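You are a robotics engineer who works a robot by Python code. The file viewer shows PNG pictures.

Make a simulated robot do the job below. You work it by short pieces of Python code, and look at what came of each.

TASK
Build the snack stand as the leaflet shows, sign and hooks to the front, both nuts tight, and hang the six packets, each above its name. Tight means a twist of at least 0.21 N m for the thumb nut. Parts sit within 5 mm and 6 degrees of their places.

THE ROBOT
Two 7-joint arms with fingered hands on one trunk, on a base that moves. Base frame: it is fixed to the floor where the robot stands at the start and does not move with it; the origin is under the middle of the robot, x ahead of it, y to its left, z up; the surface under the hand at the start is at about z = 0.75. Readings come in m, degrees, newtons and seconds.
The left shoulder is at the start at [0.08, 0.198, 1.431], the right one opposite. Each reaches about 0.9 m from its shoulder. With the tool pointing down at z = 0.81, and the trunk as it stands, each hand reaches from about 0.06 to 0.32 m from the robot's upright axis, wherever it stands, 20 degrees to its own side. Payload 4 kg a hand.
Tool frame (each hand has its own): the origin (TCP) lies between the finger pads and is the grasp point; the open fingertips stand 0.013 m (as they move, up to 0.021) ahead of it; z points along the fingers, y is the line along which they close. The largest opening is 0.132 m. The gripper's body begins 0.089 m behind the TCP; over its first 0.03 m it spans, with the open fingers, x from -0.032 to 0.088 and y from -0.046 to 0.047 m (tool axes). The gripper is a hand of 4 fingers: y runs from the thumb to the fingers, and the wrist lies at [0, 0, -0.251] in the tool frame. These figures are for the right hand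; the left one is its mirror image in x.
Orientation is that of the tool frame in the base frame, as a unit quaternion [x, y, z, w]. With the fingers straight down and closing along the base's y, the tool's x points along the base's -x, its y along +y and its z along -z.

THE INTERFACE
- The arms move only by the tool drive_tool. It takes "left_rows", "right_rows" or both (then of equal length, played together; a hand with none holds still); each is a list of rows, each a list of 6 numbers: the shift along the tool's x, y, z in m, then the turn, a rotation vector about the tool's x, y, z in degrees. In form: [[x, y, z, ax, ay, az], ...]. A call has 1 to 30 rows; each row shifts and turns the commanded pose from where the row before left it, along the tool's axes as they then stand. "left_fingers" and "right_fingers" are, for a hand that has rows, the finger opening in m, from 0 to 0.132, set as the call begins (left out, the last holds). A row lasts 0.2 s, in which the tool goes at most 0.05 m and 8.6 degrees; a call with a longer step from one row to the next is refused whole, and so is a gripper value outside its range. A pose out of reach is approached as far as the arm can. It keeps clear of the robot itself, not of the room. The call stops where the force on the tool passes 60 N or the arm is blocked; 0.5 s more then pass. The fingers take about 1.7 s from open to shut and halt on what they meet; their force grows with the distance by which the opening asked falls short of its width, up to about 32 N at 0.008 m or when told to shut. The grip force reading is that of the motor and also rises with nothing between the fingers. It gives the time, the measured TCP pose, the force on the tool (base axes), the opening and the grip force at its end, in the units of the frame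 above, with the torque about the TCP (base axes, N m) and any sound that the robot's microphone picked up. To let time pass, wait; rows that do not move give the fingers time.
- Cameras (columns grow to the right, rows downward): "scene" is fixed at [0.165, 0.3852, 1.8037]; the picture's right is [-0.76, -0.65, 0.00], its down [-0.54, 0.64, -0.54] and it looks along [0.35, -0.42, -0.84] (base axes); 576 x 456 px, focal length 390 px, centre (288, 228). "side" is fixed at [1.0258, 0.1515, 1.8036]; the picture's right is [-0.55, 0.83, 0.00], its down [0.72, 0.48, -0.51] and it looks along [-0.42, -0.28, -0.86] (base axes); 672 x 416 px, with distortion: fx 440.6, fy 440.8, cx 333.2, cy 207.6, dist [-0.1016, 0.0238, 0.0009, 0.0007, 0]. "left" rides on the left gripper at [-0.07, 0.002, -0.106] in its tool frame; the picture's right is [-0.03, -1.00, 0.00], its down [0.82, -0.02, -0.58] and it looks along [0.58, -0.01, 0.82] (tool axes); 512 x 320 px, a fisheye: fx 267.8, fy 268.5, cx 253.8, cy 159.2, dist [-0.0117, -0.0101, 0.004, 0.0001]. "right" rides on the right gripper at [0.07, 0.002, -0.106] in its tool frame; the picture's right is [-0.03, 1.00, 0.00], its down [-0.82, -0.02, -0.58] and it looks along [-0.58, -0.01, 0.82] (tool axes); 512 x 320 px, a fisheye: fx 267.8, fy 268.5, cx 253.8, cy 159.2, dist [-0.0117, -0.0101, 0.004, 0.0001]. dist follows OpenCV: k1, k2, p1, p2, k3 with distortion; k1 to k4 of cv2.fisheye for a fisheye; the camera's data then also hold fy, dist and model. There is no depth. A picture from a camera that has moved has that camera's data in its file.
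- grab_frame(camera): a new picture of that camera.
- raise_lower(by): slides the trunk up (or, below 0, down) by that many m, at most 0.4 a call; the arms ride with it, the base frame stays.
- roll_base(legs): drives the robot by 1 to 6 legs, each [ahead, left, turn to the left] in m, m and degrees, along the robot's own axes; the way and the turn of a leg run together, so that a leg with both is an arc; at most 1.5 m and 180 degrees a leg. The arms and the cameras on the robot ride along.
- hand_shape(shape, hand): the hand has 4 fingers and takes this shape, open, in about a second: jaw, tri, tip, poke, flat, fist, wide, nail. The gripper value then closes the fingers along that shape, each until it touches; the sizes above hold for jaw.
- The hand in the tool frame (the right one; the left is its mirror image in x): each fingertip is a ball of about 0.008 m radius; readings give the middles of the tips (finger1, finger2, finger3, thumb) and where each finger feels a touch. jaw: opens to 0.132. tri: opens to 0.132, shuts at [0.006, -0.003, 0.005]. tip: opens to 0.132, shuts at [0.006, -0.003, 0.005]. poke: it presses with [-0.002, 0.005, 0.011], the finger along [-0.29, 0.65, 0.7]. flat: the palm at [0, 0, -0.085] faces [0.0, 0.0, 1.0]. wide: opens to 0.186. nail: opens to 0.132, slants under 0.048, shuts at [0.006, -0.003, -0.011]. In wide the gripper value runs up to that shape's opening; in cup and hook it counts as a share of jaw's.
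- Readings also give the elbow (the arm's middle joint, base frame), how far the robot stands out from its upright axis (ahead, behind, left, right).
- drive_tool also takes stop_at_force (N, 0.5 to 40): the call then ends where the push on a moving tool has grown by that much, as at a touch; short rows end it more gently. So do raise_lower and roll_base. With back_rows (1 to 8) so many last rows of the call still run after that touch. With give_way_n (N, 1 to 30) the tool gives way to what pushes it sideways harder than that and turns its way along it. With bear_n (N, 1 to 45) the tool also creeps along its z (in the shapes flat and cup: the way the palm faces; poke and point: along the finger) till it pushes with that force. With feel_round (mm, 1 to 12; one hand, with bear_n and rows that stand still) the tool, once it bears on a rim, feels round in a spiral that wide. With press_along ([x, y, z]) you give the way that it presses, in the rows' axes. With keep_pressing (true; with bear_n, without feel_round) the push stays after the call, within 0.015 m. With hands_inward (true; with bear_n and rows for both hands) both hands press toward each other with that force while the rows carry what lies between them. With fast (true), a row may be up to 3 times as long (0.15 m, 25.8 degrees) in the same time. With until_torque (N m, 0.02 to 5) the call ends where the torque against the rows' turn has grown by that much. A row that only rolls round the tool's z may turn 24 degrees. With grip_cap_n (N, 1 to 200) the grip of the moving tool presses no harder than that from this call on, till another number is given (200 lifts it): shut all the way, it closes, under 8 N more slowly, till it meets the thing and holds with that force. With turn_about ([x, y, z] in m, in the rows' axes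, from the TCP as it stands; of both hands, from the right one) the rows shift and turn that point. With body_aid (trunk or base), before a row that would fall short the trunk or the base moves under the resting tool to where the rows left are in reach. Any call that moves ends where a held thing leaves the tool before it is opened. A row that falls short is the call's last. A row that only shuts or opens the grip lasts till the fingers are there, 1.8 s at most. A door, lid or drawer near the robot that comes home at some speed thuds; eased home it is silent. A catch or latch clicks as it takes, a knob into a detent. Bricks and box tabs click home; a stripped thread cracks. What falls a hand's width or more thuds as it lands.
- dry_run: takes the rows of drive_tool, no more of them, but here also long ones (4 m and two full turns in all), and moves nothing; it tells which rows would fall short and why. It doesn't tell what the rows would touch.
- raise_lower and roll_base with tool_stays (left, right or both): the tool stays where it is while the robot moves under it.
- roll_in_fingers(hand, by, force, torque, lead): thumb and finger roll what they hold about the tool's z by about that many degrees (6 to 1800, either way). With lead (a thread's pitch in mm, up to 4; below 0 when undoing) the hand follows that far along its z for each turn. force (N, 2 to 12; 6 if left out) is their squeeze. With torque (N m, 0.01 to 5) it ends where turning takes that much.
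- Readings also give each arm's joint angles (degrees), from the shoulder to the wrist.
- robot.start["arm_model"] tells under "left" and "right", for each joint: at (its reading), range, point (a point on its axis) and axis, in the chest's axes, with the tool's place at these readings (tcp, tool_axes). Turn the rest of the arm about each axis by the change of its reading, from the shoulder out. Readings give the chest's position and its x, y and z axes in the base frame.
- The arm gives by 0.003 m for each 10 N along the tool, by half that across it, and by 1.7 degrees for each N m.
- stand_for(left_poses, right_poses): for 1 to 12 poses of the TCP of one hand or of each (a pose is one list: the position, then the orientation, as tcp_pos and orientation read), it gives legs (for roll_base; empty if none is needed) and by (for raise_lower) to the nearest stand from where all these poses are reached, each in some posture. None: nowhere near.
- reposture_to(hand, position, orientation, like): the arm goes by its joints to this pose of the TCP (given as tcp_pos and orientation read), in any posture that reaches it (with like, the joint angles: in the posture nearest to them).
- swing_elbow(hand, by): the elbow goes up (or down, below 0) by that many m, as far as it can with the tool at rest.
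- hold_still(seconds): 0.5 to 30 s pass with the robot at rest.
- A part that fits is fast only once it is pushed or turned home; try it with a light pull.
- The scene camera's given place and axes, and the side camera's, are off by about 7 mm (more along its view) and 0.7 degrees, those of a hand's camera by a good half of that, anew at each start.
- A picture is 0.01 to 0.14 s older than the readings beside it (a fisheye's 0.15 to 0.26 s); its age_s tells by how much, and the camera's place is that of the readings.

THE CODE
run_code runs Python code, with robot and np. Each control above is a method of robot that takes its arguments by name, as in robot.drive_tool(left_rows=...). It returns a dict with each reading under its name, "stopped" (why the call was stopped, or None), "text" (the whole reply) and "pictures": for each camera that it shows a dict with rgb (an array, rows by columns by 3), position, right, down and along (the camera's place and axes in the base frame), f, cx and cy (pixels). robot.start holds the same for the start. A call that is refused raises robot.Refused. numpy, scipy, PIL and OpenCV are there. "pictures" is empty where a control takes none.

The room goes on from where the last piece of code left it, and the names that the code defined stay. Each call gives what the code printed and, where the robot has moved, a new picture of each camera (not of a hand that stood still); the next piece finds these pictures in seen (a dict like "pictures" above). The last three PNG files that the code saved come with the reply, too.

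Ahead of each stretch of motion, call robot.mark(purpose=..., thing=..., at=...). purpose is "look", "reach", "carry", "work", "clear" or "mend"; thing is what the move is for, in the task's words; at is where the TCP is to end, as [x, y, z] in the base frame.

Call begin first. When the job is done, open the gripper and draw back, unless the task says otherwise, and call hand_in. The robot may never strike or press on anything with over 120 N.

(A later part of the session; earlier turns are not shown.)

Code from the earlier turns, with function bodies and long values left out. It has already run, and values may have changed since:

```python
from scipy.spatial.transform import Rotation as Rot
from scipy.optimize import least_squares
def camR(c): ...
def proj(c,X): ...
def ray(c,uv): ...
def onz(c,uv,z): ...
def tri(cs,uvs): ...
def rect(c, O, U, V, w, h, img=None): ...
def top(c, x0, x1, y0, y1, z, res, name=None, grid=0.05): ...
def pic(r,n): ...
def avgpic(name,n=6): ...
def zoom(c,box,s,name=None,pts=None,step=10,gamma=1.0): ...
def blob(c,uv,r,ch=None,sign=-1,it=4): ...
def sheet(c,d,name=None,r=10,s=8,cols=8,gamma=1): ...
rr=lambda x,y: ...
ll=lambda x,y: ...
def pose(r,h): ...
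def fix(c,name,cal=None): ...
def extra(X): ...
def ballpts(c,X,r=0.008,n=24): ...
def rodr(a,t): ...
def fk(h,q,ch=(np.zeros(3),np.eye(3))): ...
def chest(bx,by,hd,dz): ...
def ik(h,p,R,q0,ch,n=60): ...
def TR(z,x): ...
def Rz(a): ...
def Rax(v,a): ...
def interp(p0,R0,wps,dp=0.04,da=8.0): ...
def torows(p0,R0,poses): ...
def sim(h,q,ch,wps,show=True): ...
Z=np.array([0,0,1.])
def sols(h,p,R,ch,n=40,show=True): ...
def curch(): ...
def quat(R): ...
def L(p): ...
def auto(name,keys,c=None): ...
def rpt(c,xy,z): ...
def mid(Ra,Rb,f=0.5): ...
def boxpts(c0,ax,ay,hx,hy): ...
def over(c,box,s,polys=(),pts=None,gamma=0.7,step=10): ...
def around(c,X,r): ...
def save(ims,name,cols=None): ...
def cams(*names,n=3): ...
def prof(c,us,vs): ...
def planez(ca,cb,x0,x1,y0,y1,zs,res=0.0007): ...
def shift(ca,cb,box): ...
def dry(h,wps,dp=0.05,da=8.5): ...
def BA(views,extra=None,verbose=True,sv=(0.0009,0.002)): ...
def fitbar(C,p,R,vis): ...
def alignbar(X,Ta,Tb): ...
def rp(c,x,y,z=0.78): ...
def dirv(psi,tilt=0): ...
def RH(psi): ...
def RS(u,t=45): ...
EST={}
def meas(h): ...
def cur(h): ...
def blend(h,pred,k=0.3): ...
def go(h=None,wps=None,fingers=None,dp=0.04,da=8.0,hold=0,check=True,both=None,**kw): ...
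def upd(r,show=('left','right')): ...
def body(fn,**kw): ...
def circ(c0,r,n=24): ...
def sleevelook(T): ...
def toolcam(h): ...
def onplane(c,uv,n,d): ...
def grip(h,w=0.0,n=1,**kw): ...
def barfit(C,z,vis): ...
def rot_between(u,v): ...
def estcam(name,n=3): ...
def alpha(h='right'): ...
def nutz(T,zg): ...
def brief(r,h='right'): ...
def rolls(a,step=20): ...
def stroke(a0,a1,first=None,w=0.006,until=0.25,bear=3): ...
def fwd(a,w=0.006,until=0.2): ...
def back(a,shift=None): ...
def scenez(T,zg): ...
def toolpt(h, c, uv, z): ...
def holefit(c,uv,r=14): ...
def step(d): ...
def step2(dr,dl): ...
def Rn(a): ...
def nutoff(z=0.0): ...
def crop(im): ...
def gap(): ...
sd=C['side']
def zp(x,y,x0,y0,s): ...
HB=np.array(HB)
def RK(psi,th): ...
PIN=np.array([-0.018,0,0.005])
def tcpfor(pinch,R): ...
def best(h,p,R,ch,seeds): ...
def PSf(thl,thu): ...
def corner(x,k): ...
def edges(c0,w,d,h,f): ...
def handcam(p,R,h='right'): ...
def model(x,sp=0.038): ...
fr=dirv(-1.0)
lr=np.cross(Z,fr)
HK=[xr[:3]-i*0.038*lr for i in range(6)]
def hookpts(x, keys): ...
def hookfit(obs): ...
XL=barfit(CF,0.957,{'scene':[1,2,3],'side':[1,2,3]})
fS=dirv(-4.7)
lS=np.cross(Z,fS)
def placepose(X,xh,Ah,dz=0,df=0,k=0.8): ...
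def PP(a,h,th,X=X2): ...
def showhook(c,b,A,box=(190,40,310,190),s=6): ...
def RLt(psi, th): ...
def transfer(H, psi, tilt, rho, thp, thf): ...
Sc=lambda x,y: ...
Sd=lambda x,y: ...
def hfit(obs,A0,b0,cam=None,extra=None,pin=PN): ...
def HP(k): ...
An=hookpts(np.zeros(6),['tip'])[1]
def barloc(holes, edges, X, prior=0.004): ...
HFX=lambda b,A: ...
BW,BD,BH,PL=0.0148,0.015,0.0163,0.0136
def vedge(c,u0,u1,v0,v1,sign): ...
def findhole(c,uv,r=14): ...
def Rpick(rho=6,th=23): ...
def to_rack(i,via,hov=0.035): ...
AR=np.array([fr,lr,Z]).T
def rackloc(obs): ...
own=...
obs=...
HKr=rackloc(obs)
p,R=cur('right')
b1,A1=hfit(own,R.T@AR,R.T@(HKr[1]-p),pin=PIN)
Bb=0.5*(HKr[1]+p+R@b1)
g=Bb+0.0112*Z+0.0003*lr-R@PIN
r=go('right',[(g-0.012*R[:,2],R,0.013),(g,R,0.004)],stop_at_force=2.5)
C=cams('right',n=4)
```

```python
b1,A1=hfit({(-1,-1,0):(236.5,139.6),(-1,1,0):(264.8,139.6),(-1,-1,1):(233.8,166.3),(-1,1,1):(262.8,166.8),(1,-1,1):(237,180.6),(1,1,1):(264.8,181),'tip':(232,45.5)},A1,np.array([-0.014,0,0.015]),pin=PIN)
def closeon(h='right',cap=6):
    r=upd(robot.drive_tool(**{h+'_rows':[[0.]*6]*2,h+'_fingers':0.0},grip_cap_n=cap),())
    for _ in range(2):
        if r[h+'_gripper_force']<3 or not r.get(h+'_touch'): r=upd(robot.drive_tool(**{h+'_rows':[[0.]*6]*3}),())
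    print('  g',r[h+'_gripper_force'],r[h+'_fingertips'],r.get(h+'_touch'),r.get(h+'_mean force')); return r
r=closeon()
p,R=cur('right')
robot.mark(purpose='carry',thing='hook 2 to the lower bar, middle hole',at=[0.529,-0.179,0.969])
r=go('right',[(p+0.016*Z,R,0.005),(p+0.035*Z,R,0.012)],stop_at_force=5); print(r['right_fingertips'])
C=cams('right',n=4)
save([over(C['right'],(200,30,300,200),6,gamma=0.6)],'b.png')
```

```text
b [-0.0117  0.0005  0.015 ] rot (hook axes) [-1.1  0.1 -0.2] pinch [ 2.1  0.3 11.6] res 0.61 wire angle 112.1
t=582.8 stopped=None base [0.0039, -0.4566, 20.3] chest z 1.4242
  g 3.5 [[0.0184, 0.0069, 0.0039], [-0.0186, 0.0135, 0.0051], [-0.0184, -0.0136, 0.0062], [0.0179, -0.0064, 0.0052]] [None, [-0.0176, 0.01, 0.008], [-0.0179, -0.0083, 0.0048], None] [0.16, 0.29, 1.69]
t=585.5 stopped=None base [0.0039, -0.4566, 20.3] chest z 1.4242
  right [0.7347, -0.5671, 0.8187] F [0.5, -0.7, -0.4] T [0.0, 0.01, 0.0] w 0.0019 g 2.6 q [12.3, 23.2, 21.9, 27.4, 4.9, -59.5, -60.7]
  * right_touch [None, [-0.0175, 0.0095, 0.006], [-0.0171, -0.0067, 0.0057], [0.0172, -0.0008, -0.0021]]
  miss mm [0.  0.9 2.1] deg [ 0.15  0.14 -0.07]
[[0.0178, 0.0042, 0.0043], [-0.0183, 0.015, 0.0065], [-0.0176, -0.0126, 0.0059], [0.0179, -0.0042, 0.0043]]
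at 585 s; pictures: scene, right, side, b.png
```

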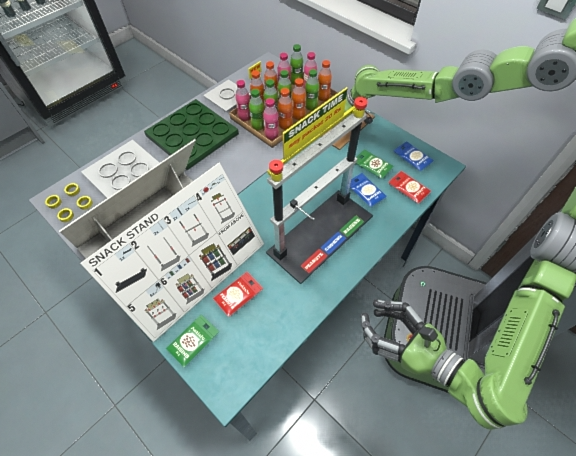

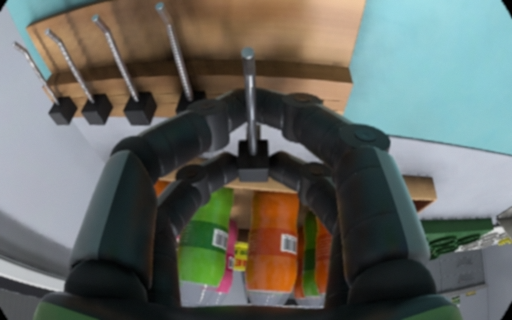

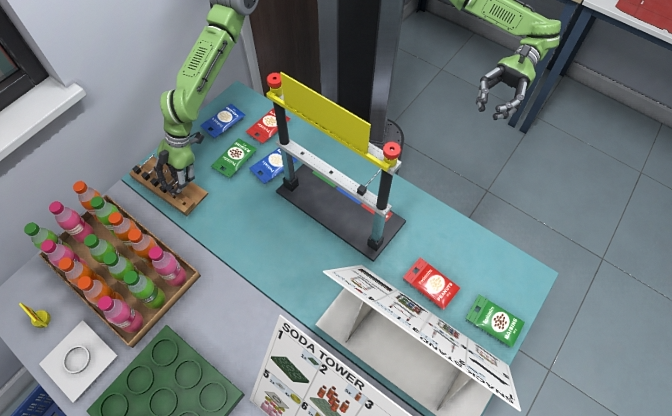

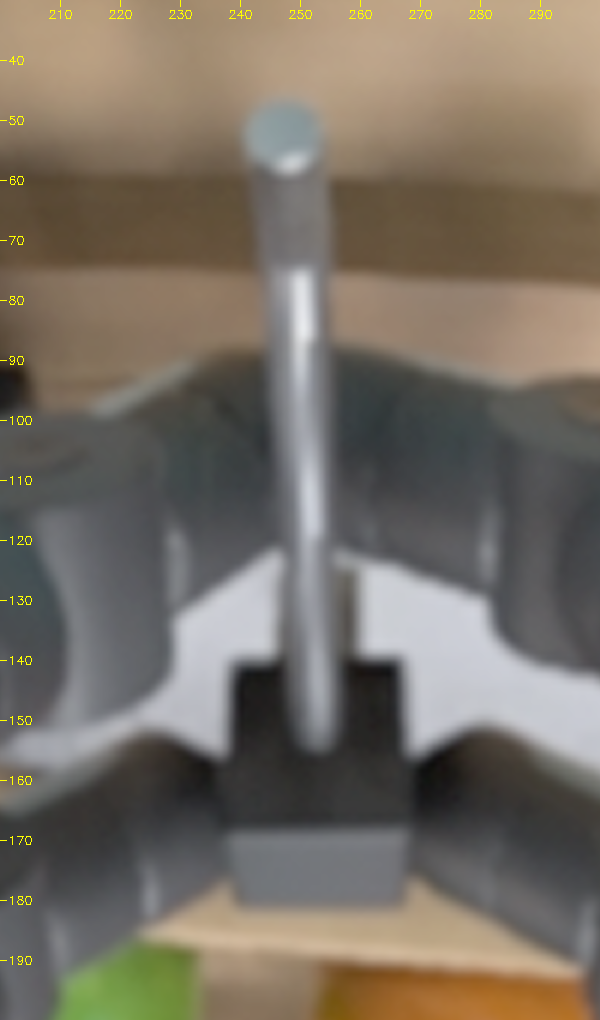

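```python
bh,Ah=hfit({(-1,-1,0):(238.3,140.2),(-1,1,0):(267.3,139.8),(-1,-1,1):(237.8,168.4),(-1,1,1):(268.5,167.7),(1,-1,1):(239.6,181.5),(1,1,1):(267.6,181),'tip':(247.2,52.7)},An,np.array([-0.012,0,0.015]),pin=PIN,extra=HFX)
c0=C['right']
pB,RB=placepose(XL[2]+[0.001,0.0015,0.002]-0.011*lS,bh,Ah,0.009,-0.012)
r=go('right',[(np.array([0.62,-0.52,0.87]),mid(R,RB,0.5),0.03)]); print(r['right_fingertips'])
C=cams('right',n=2)
save([over(c_,(210,30,290,200),5,gamma=0.6) for c_ in (c0,C['right'])],'b.png')
```

```text
b [-0.0105  0.0013  0.0134] rot (hook axes) [ 0.2  0.8 -0. ] pinch [ 3.1 -1.3 10.8] res 0.39 wire angle 115.8
t=587.1 stopped=None base [0.0039, -0.4566, 20.3] chest z 1.4283
  right [0.6204, -0.5207, 0.8692] F [0.2, -0.6, 0.1] T [-0.03, -0.01, -0.02] w 0.0026 g 3.0 q [3.9, -15.7, 50.4, 52.5, 10.3, -77.3, -46.8]
  * right_touch [None, [-0.0179, 0.0085, 0.0075], [-0.0179, -0.0066, 0.0062], None]
  miss mm [ 0.4 -0.7 -0.8] deg [-0.14  0.07  0.06]
[[0.0181, 0.0039, 0.0028], [-0.0183, 0.015, 0.0065], [-0.0183, -0.0129, 0.0056], [0.0179, -0.0042, 0.0043]]
at 587 s; pictures: scene, right, side, b.png
```

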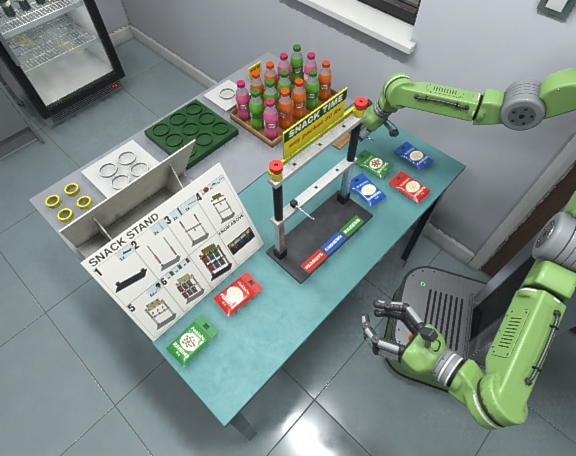

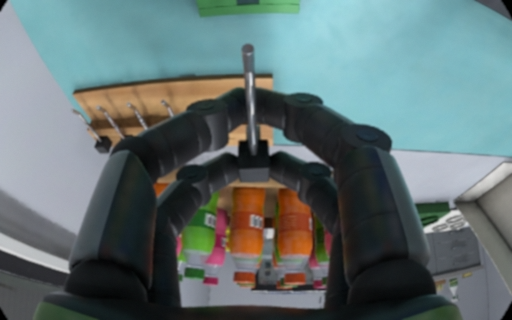

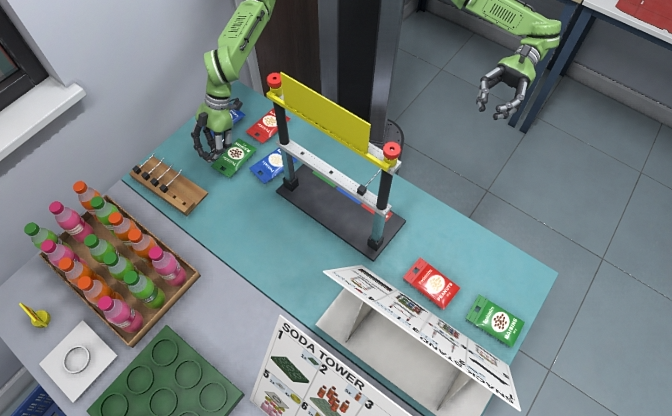

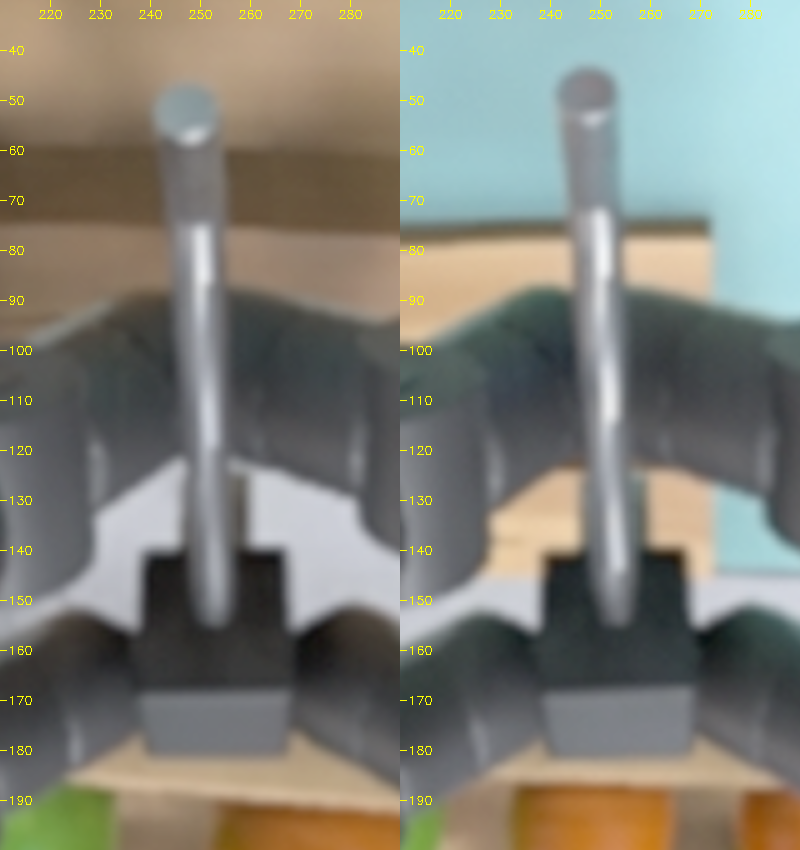

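```python
def roundpost(z): return [(np.array([0.49,-0.44,z-0.02]),RB,0.032),(np.array([0.462,-0.34,z]),RB,0.032)]
r=go('right',roundpost(1.0)+[(pB-0.035*fS-0.03*lS+0.006*Z,RB,0.03),(pB,RB,0.016)]); print(r['right_fingertips'])
C=cams('right','side',n=5)
save([over(C['right'],(200,35,300,195),6,gamma=0.6),over(C['right'],(60,100,160,170),6,gamma=0.7),over(C['side'],around(C['side'],XL[2],14),24,gamma=0.6,step=5)],'b.png')
```

```text
t=591.6 stopped=None base [0.0039, -0.4566, 20.3] chest z 1.4279
  right [0.5198, -0.1876, 0.9915] F [0.4, 0.2, -0.2] T [-0.05, -0.03, 0.03] w 0.001 g 2.7 q [-38.7, 10.7, 53.2, 32.3, 8.5, -102.0, 5.5]
  * right_touch [None, [-0.018, 0.0083, 0.0059], [-0.0179, -0.0071, 0.0065], None]
  miss mm [-0.6  1.2  0.7] deg [ 0.09 -0.28 -0.17]
[[0.018, 0.0041, 0.0036], [-0.0183, 0.015, 0.0065], [-0.0183, -0.0125, 0.0055], [0.0179, -0.0042, 0.0043]]
at 592 s; pictures: scene, right, side
```

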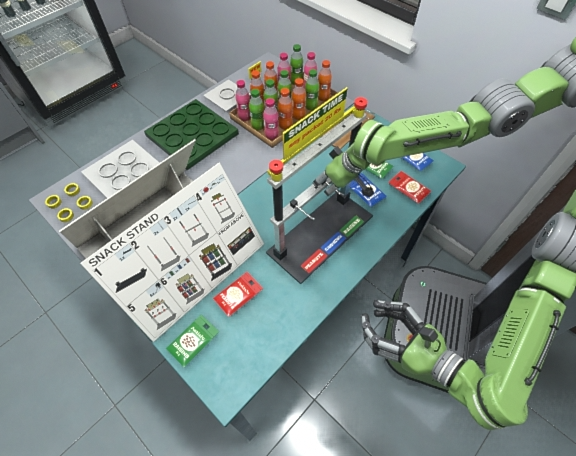

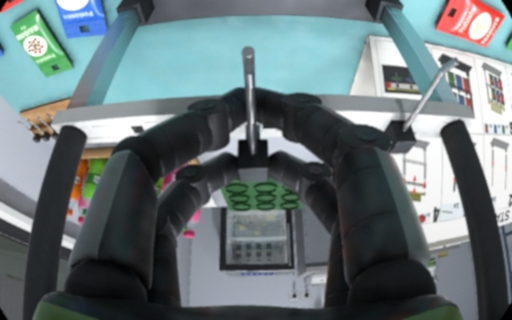

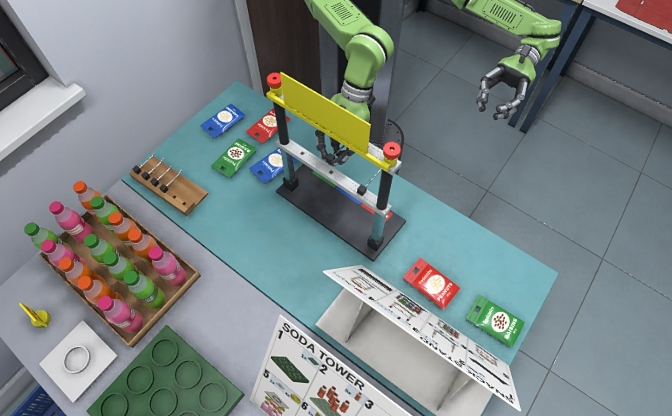

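```python
def hovershow(C,X,i_other=None):
    hc=handcam(*cur('right')); ims=[over(C['right'],(200,35,300,195),6,gamma=0.6)]
    if i_other is not None: u,v=proj(hc,i_other)[0]; ims.append(over(C['right'],(int(u)-40,int(v)-35,int(u)+40,int(v)+35),7,gamma=0.7))
    if 'side' in C: ims.append(over(C['side'],around(C['side'],X+0.015*Z,13),24,gamma=0.6,step=5))
    save(ims,'b.png')
hovershow(C,XL[2],XL[3])
```

```text
at 592 s; pictures: b.png
```

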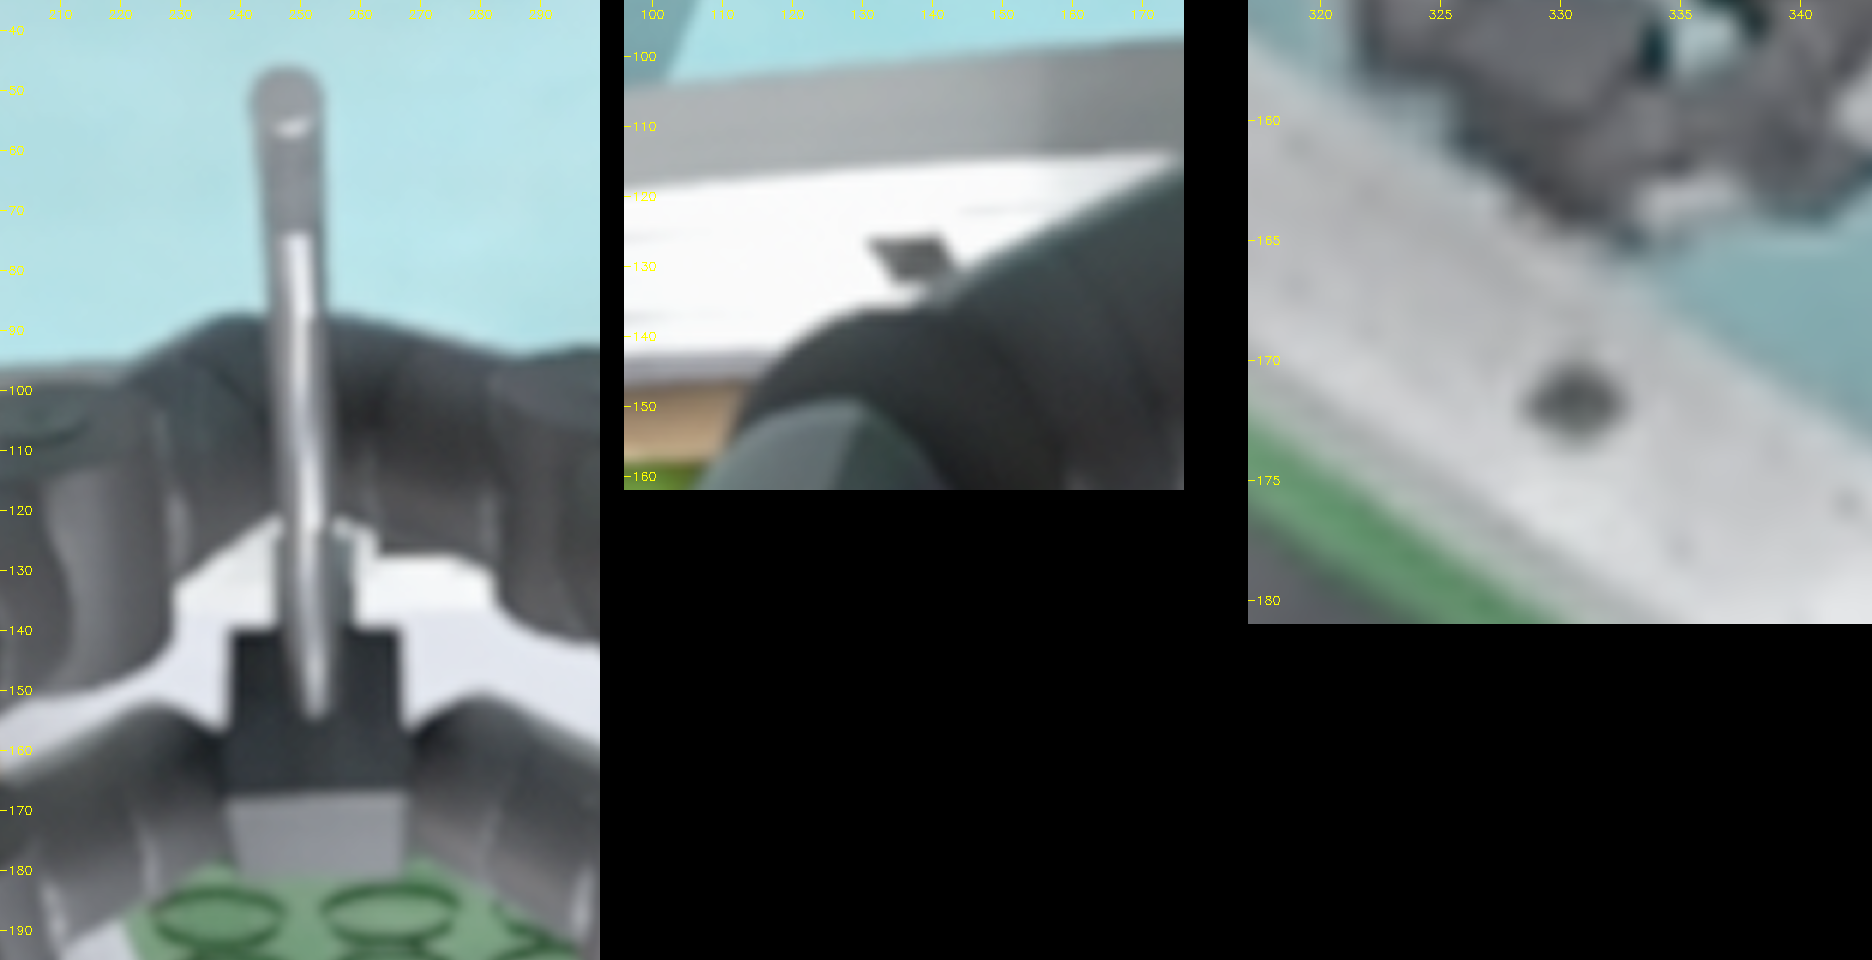

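```python
c=C['right']
bh,Ah=hfit({(-1,-1,0):(238,139.8),(-1,1,0):(266.8,139.3),(-1,-1,1):(237.6,168.2),(-1,1,1):(267.8,166.8),(1,-1,1):(240,181.5),(1,1,1):(267,180.7),'tip':(247.6,51.8)},An,bh,pin=PIN,extra=HFX)
E=[('ft',vedge(c,100,110,113,123,1)),('bt',vedge(c,98,106,138,147,-1)),('bt',vedge(c,264,278,131,140,-1)),('fb',vedge(c,130,150,95,104,-1))]; print(E)
Xr_=barloc({2:(269.6,124.3),3:(137.3,129.2)},E,XL); p,R=cur('right'); hc=handcam(p,R)
def sidecheck(X,Xr,uv,k=(1,1,0)):
    P0=p+R@(bh+Ah@HP(k)); dirr=(P0-hc['position'])/np.linalg.norm(P0-hc['position']); ts=np.arange(-0.01,0.01,0.0002)
    U=proj(C['side'],P0+ts[:,None]*dirr+(X-Xr)); e=np.linalg.norm(U-uv,axis=1); print('along ray mm',round(ts[e.argmin()]*1000,1),'res',round(e.min(),2),'pred',np.round(U[50],1)); return R.T@dirr*ts[e.argmin()]
db=sidecheck(XL[2],Xr_[2],(330.7,164.9))
P=lambda ks: np.array([p+R@(bh+db+Ah@HP(k)) for k in ks])+(XL[2]-Xr_[2])
save([over(C['side'],around(C['side'],XL[2]+0.025*Z,14),28,gamma=0.5,step=5,polys=[P([(1,1,0),(1,-1,0),(-1,-1,0),(-1,1,0)]),P([(1,1,1),(1,-1,1),(-1,-1,1),(-1,1,1)]),boxpts(XL[2],fS,lS,0.004,0.004)])],'b.png')
```

```text
b [-0.0109  0.0011  0.0142] rot (hook axes) [-0.3  0.2 -0.2] pinch [ 2.5 -1.1 11.3] res 0.6 wire angle 115.2
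[('ft', (105.0, 118.35)), ('bt', (102.0, 142.4)), ('bt', (271.0, 139.95)), ('fb', (140.0, 99.85))]
shift mm [-0.3  1.1  2. ] sd [0.5 0.2 0.4] rot [-0.38  0.22  0.24] res [ 0.6  1.5 -0.8 -1.   0.4 -0.1 -4.7  3.4]
along ray mm -0.4 res 0.39 pred [330.3 164.9]
at 592 s; pictures: b.png
```

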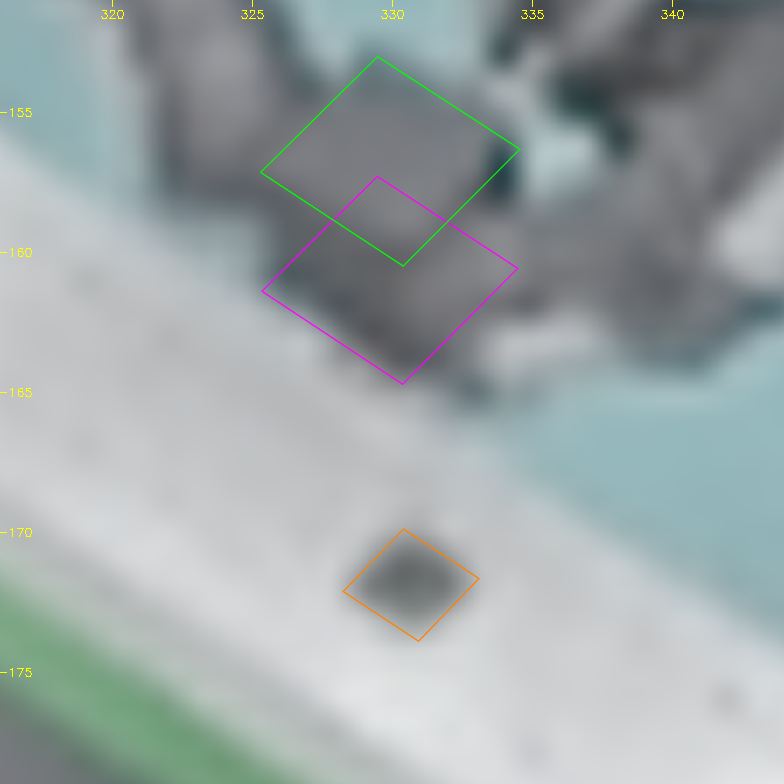

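```python
Xr_=barloc({2:(269.6,124.3),3:(137.3,129.2)},[E[0],E[1],('bt',(271,136))],XL)
def insert(X,b,A,stop=3):
    pC,RC=placepose(X,b,A,0.004,0); pD,RD=placepose(X,b,A,-PL-0.001,0); off=meas('right')[0]-cur('right')[0]
    r=go('right',[(pC,RC,0.008),(pC-0.002*Z,RC,0.001),(pD,RD,0.003)],stop_at_force=stop)
    print('peg depth mm',round((pC[2]+off[2]-0.004-r['right_tcp_pos'][2])*1000,1)); return r
r=insert(Xr_[2],bh,Ah)
C=cams('right','side',n=4)
save([over(C['right'],(200,35,300,195),5,gamma=0.6),over(C['side'],around(C['side'],XL[2],14),24,gamma=0.6,step=5,polys=[boxpts(XL[2],fS,lS,0.0075,0.0074),boxpts(XL[2]+BH*Z,fS,lS,0.0075,0.0074)])],'b.png')
```

```text
shift mm [0.1 1.  1.4] sd [0.5 0.2 0.4] rot [-0.09 -0.02  0.09] res [-0.1 -1.   0.  -0.8  1.1  0.4  1.6]
t=594.6 stopped=stopped in row 10 (right hand): the force on the tool changed by as much as was asked; the base [0.0039, -0.4566, 20.3] chest z 1.4285
  right [0.5307, -0.1782, 0.9682] F [1.2, -0.3, 0.8] T [0.0, 0.01, -0.01] w 0.0017 g 3.9 q [-37.9, 15.4, 47.3, 29.5, 6.7, -96.2, 3.6]
  * right_touch [None, [-0.0181, 0.0088, 0.0061], [-0.0183, -0.0069, 0.0051], None]
  miss mm [-1.1  0.8  1. ] deg [ 0.12 -0.12  0.13]
peg depth mm 14.1
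at 595 s; pictures: scene, right, side, b.png
```

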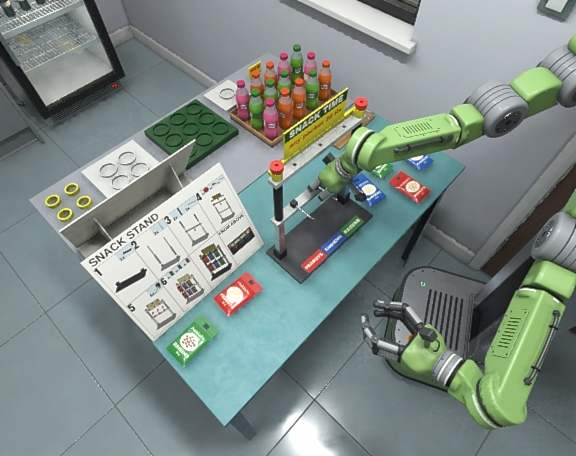

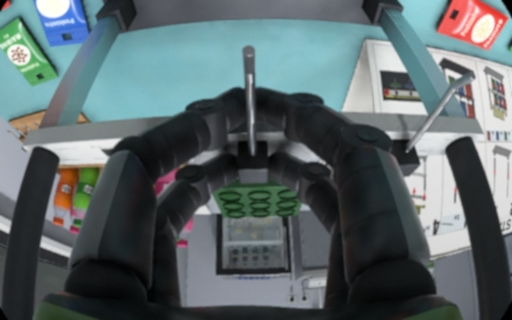

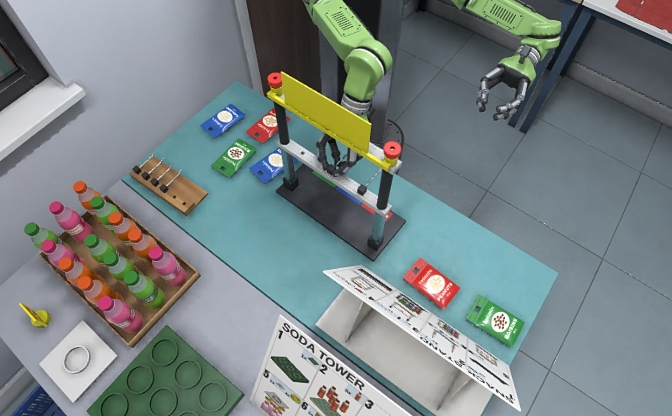

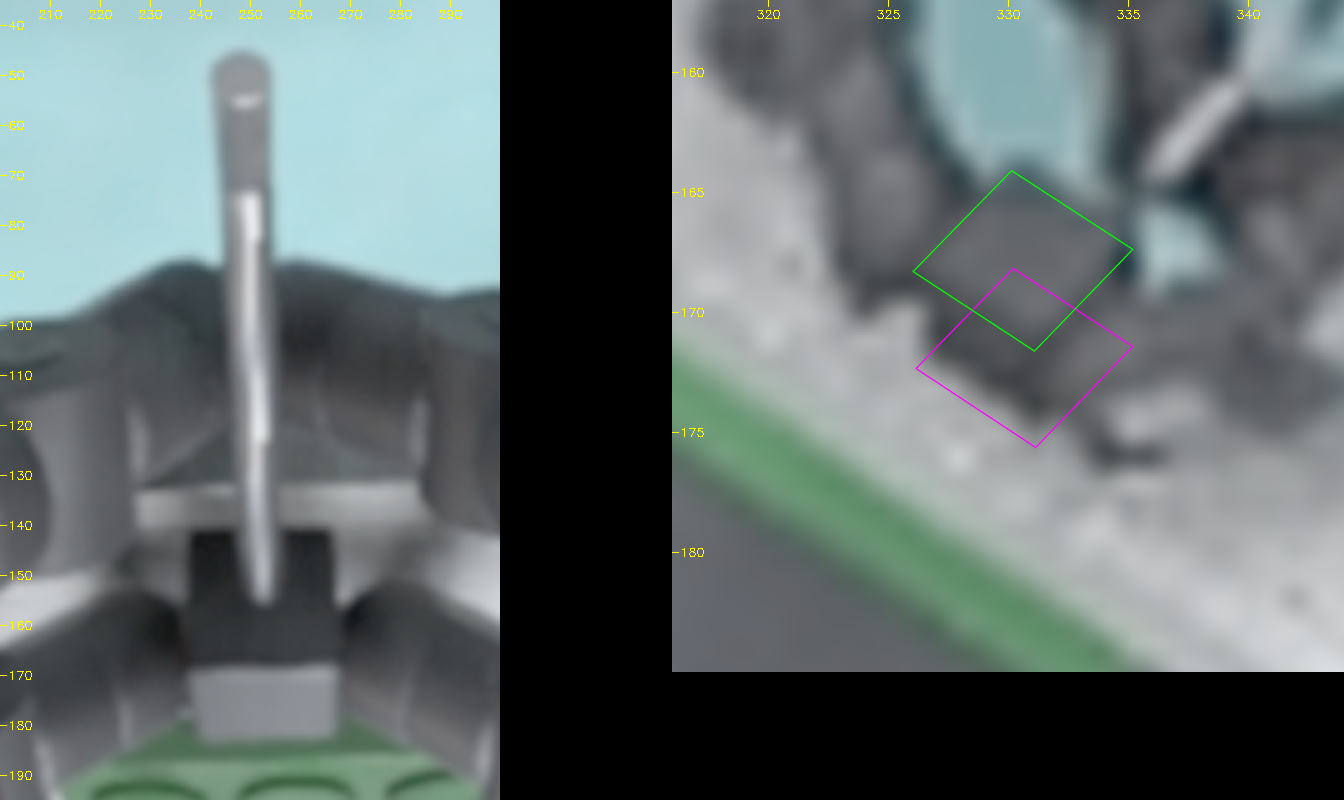

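```python
def seatpx(c): 
    a=vedge(c,268,278,124,141,1)[1]; return round((vedge(c,240,245,int(a)+3,int(a)+14,-1)[1]+vedge(c,259,264,int(a)+3,int(a)+14,-1)[1])/2-a,2)
print('seat px',seatpx(C['right']))
robot.mark(purpose='work',thing='hook 2 (press home)',at=[float(v) for v in cur('right')[0]-0.002*Z])
p,R=cur('right'); z1=meas('right')[0][2]
r=go('right',[(p-0.006*Z,R,0.0015)],stop_at_force=11,hold=2,grip_cap_n=12); print('sank mm',round((z1-r['right_tcp_pos'][2])*1000,1),r['right_fingertips'])
C=cams('right','side',n=4); print('seat px',seatpx(C['right']))
save([over(C['right'],(200,35,300,195),5,gamma=0.6),over(C['side'],around(C['side'],XL[2],14),24,gamma=0.6,step=5,polys=[boxpts(XL[2],fS,lS,0.0075,0.0074),boxpts(XL[2]+BH*Z,fS,lS,0.0075,0.0074)])],'b.png')
```

```text
seat px 8.62
t=596.0 stopped=None base [0.0039, -0.4566, 20.3] chest z 1.428
  right [0.5311, -0.1778, 0.9668] F [0.31, -2.61, 6.2] T [-0.07, -0.1, -0.05] w 0.0031 g 11.6 q [-37.9, 16.3, 46.3, 29.0, 6.1, -95.6, 3.6]
  * right_touch [None, [-0.0182, 0.0086, 0.0053], [-0.0165, -0.0091, 0.0072], None]
  miss mm [0.4 0.4 4.6] deg [ 0.18 -0.42 -0.02]
sank mm 1.4 [[0.0185, 0.0028, 0.0029], [-0.0177, 0.0138, 0.0048], [-0.0176, -0.0128, 0.0053], [0.0174, -0.0044, 0.0039]]
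seat px 8.93
at 596 s; pictures: scene, side, b.png
```

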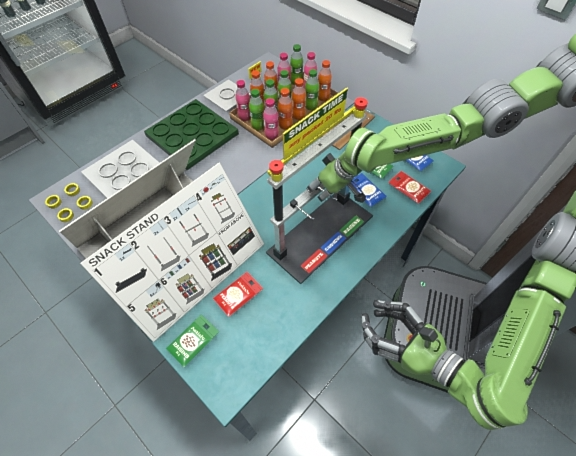

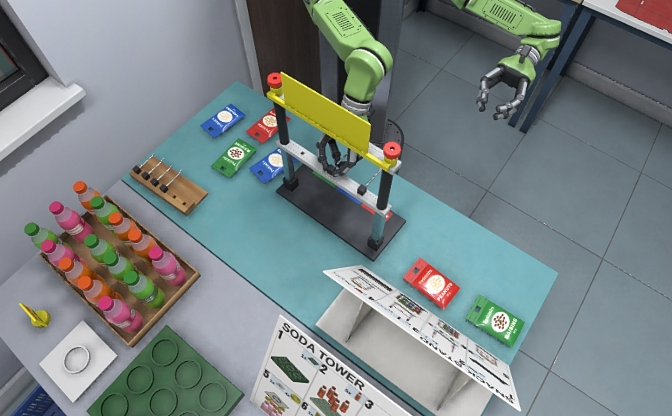

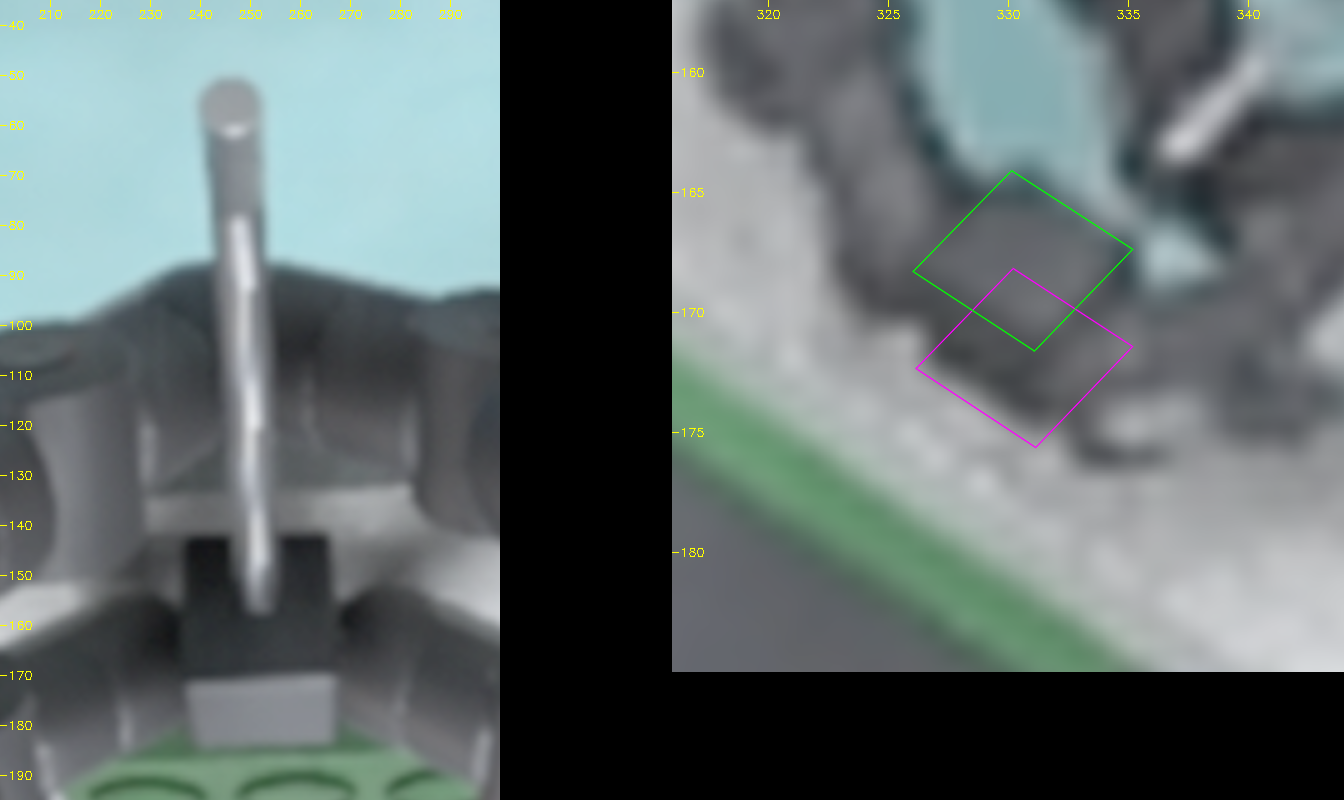

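```python
p,R=cur('right')
r=go('right',[(p-0.0045*Z+0.0008*lS*-1,R,0.0015)],stop_at_force=7,hold=2); print(r['right_fingertips'])
print('seat px',seatpx(cams('right',n=3)['right']))
EST.clear(); 
```

```text
t=597.0 stopped=stopped in row 3 (right hand): the held thing left the tool; the commanded pose is now the base [0.0039, -0.4565, 20.3] chest z 1.4286
  right [0.532, -0.1783, 0.9682] F [-2.0, -2.2, 2.5] T [-0.04, -0.04, -0.04] w 0.0029 g 11.4 q [-38.0, 16.0, 46.6, 29.2, 5.8, -95.7, 3.7]
  * right_touch [None, [-0.0179, 0.008, 0.0056], [-0.0184, -0.0076, 0.0058], None]
  miss mm [1.2 0.6 9.1] deg [-0.08 -0.51 -0.18]
[[0.0185, 0.0028, 0.0029], [-0.0181, 0.0134, 0.0046], [-0.0176, -0.0128, 0.0053], [0.0174, -0.0044, 0.0039]]
seat px 9.3
at 597 s; pictures: scene, side
```

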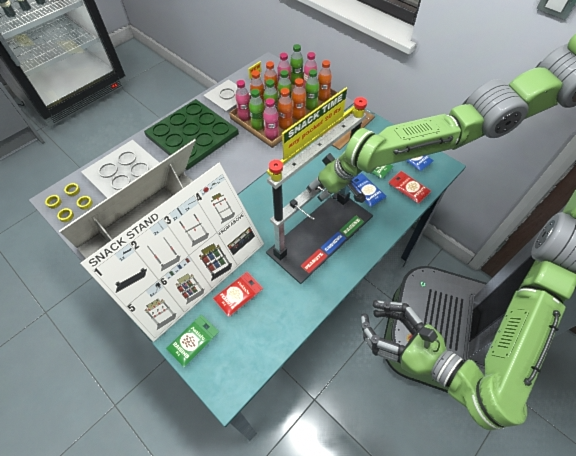

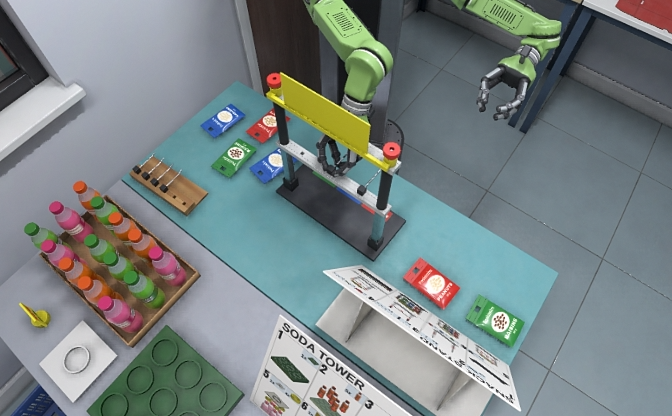

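```python
p,R=cur('right')
r=go('right',[(p+0.0045*Z-0.0008*fS,R,0.0015)],stop_at_force=5.5,hold=2); print(r['right_fingertips'])
C=cams('right','side',n=4); print('seat px',seatpx(C['right']))
save([over(C['right'],(200,35,300,195),5,gamma=0.6),over(C['side'],around(C['side'],XL[2],14),24,gamma=0.6,step=5,polys=[boxpts(XL[2],fS,lS,0.0075,0.0074),boxpts(XL[2]+BH*Z,fS,lS,0.0075,0.0074)])],'b.png')
```

```text
t=597.9 stopped=stopped in row 2 (right hand): the held thing left the tool; the commanded pose is now the base [0.0039, -0.4566, 20.3] chest z 1.4287
  right [0.5314, -0.1774, 0.9684] F [-1.1, -2.1, -0.3] T [-0.01, 0.01, -0.06] w 0.0028 g 11.8 q [-38.0, 16.0, 46.6, 29.2, 6.0, -95.7, 3.7]
  * right_touch [None, [-0.0184, 0.0086, 0.0042], [-0.018, -0.0082, 0.0056], None]
  miss mm [ 0.2  0.8 -4.3] deg [ 0.01  0.22 -0.  ]
[[0.0185, 0.0028, 0.0029], [-0.0181, 0.0134, 0.0046], [-0.0176, -0.0128, 0.0053], [0.0174, -0.0044, 0.0039]]
seat px 9.28
at 598 s; pictures: scene, side, b.png
```

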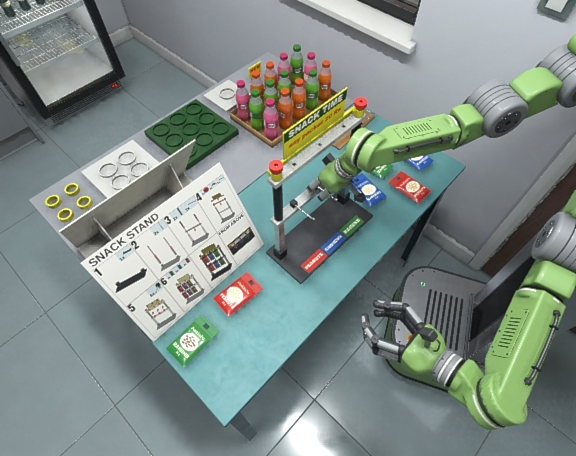

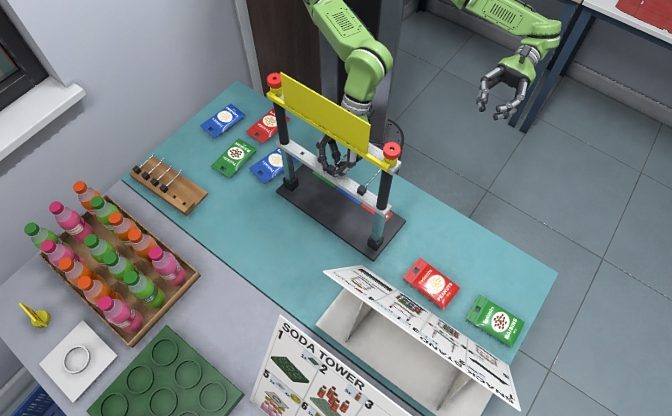

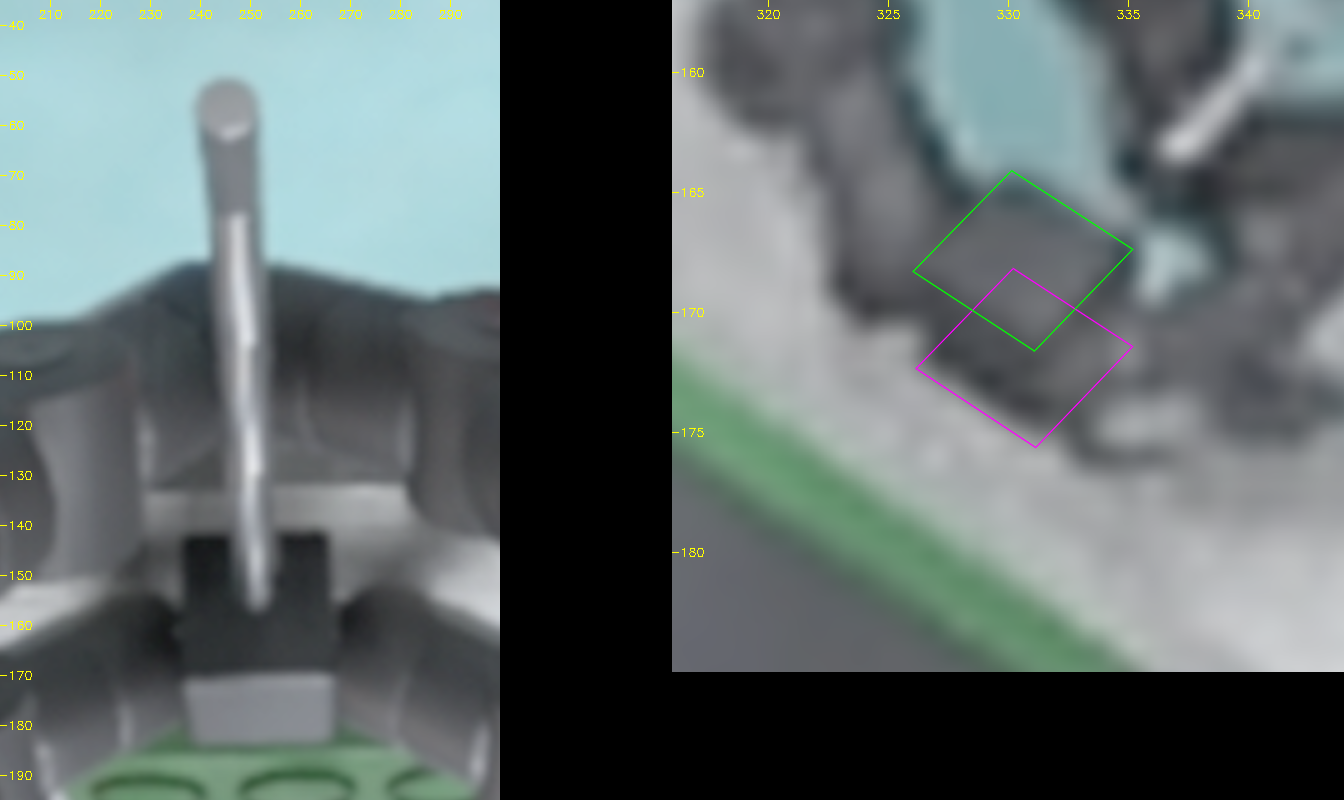

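```python
p,R=cur('right')
r=go('right',[(p+0.003*Z,R,0.003)],hold=3); print(r['right_fingertips'])
C=cams('right',n=3); print('seat px',seatpx(C['right']))
```

```text
t=598.9 stopped=stopped in row 3 (right hand): the held thing left the tool; the commanded pose is now the base [0.0039, -0.4566, 20.3] chest z 1.4287
  right [0.5321, -0.1771, 0.9717] F [-0.68, -1.42, -0.24] T [-0.01, -0.01, 0.01] w 0.003 g 7.8 q [-37.9, 15.7, 47.1, 29.4, 6.2, -96.1, 3.6]
  * right_touch [None, [-0.0179, 0.0078, 0.0045], [-0.0177, -0.0082, 0.006], None]
  miss mm [0.7 0.3 0.3] deg [0.12 0.11 0.02]
[[0.0175, 0.0035, 0.0036], [-0.0176, 0.0144, 0.0052], [-0.0176, -0.0128, 0.0053], [0.0174, -0.0044, 0.0039]]
seat px 13.3
at 599 s; pictures: scene, side
```

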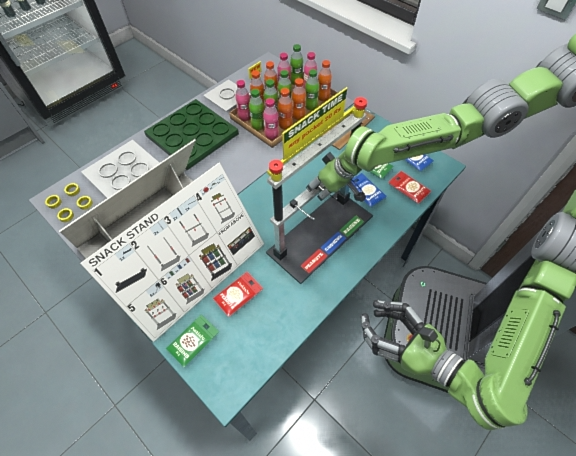

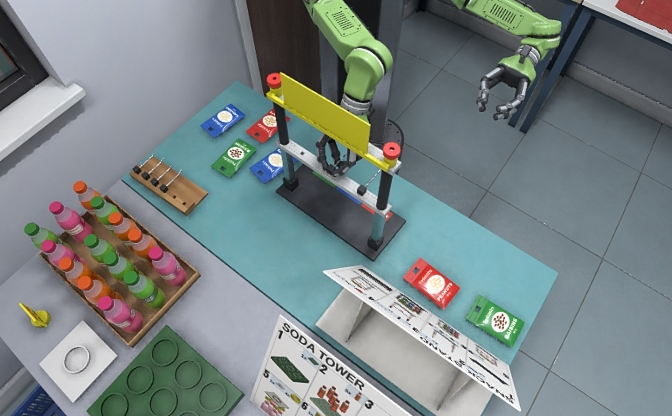

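```python
p,R=cur('right')
for _ in range(3):
    r=go('right',[(p-0.0065*Z-0.0006*lS,R,0.0022)],stop_at_force=5,hold=1)
    s=seatpx(cams('right',n=2)['right']); print('seat px',s)
    if s<9.6: break
p,R=cur('right')
robot.mark(purpose='clear',thing='hook 2',at=[float(v) for v in p-0.05*R[:,2]])
r=go('right',[(p,R),(p-0.012*R[:,2],R),(p-0.05*R[:,2],R,0.02)],fingers=0.020,grip_cap_n=6)
C=cams('right','side',n=4); CH2=C['right']; PH2=cur('right')
save([over(C['right'],(190,0,310,160),5,gamma=0.6),over(C['right'],(360,20,480,180),5,gamma=0.6),over(C['side'],around(C['side'],(XL[2]+XL[1])/2,35),10)],'b.png')
```

```text
t=600.3 stopped=stopped in row 4 (right hand): the force on the tool changed by as much as was asked; the  base [0.0039, -0.4566, 20.3] chest z 1.4287
  right [0.5319, -0.1781, 0.9676] F [-1.4, -0.4, 1.6] T [-0.03, -0.05, 0.02] w 0.002 g 9.5 q [-37.9, 15.8, 46.6, 29.4, 5.6, -95.4, 3.6]
  * right_touch [None, [-0.0179, 0.0088, 0.005], [-0.0178, -0.0072, 0.0057], None]
  miss mm [-0.2 -0.4  2.4] deg [-0.1  -0.41  0.1 ]
seat px 9.2
t=602.8 stopped=None base [0.0039, -0.4566, 20.3] chest z 1.4287
  right [0.5118, -0.1767, 1.0139] F [-0.1, -0.2, 0.5] T [-0.02, -0.05, 0.04] w 0.0207 g 0.3 q [-40.0, 11.0, 55.8, 32.0, 9.9, -105.1, 7.2]
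  miss mm [ 1.7 -0.   1.3] deg [-0.02 -0.1  -0.06]
at 603 s; pictures: scene, right, side
```

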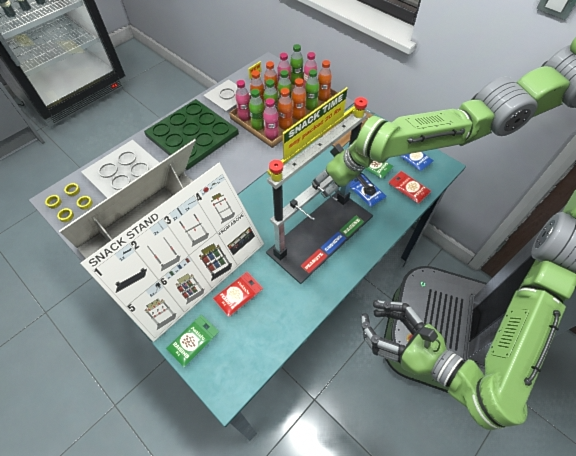

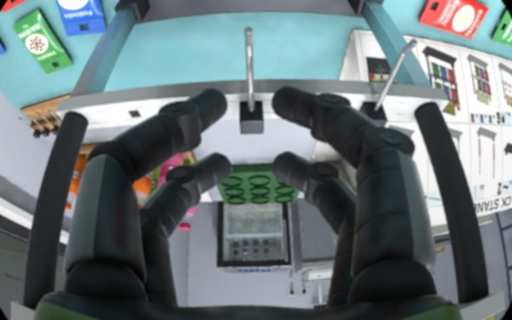

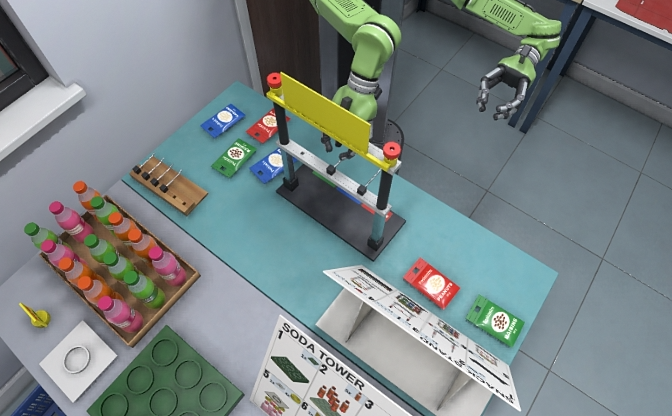

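```python
save([over(CH2,(200,15,300,145),6,gamma=0.6),over(CH2,(340,25,440,155),6,gamma=0.6),over(C['side'],around(C['side'],(XL[2]+XL[1])/2,32),10)],'a.png')
HK=[HK[i]+np.array([0.002,0,0]) for i in range(6)]
r=to_rack(2,[(np.array([0.46,-0.27,1.03]),RK(-4.7,25)),(np.array([0.455,-0.35,1.01]),RK(-4.7,25)),(np.array([0.49,-0.44,0.98]),RK(-3,24))])
C=cams('right',n=4)
save([over(C['right'],(200,10,350,170),5,gamma=0.6),over(C['right'],(30,20,200,170),5,gamma=0.6)],'b.png')
```

```text
t=607.5 stopped=None base [0.0039, -0.4566, 20.3] chest z 1.4276
  right [0.7223, -0.605, 0.8139] F [0.6, -0.2, -0.3] T [0.0, -0.01, 0.02] w 0.0185 g 0.1 q [16.4, 17.8, 27.1, 26.7, 5.5, -57.5, -66.0]
  miss mm [ 3.2 -1.3 -2. ] deg [-0.02 -0.03  0.13]
at 607 s; pictures: scene, right, side, a.png, b.png
```

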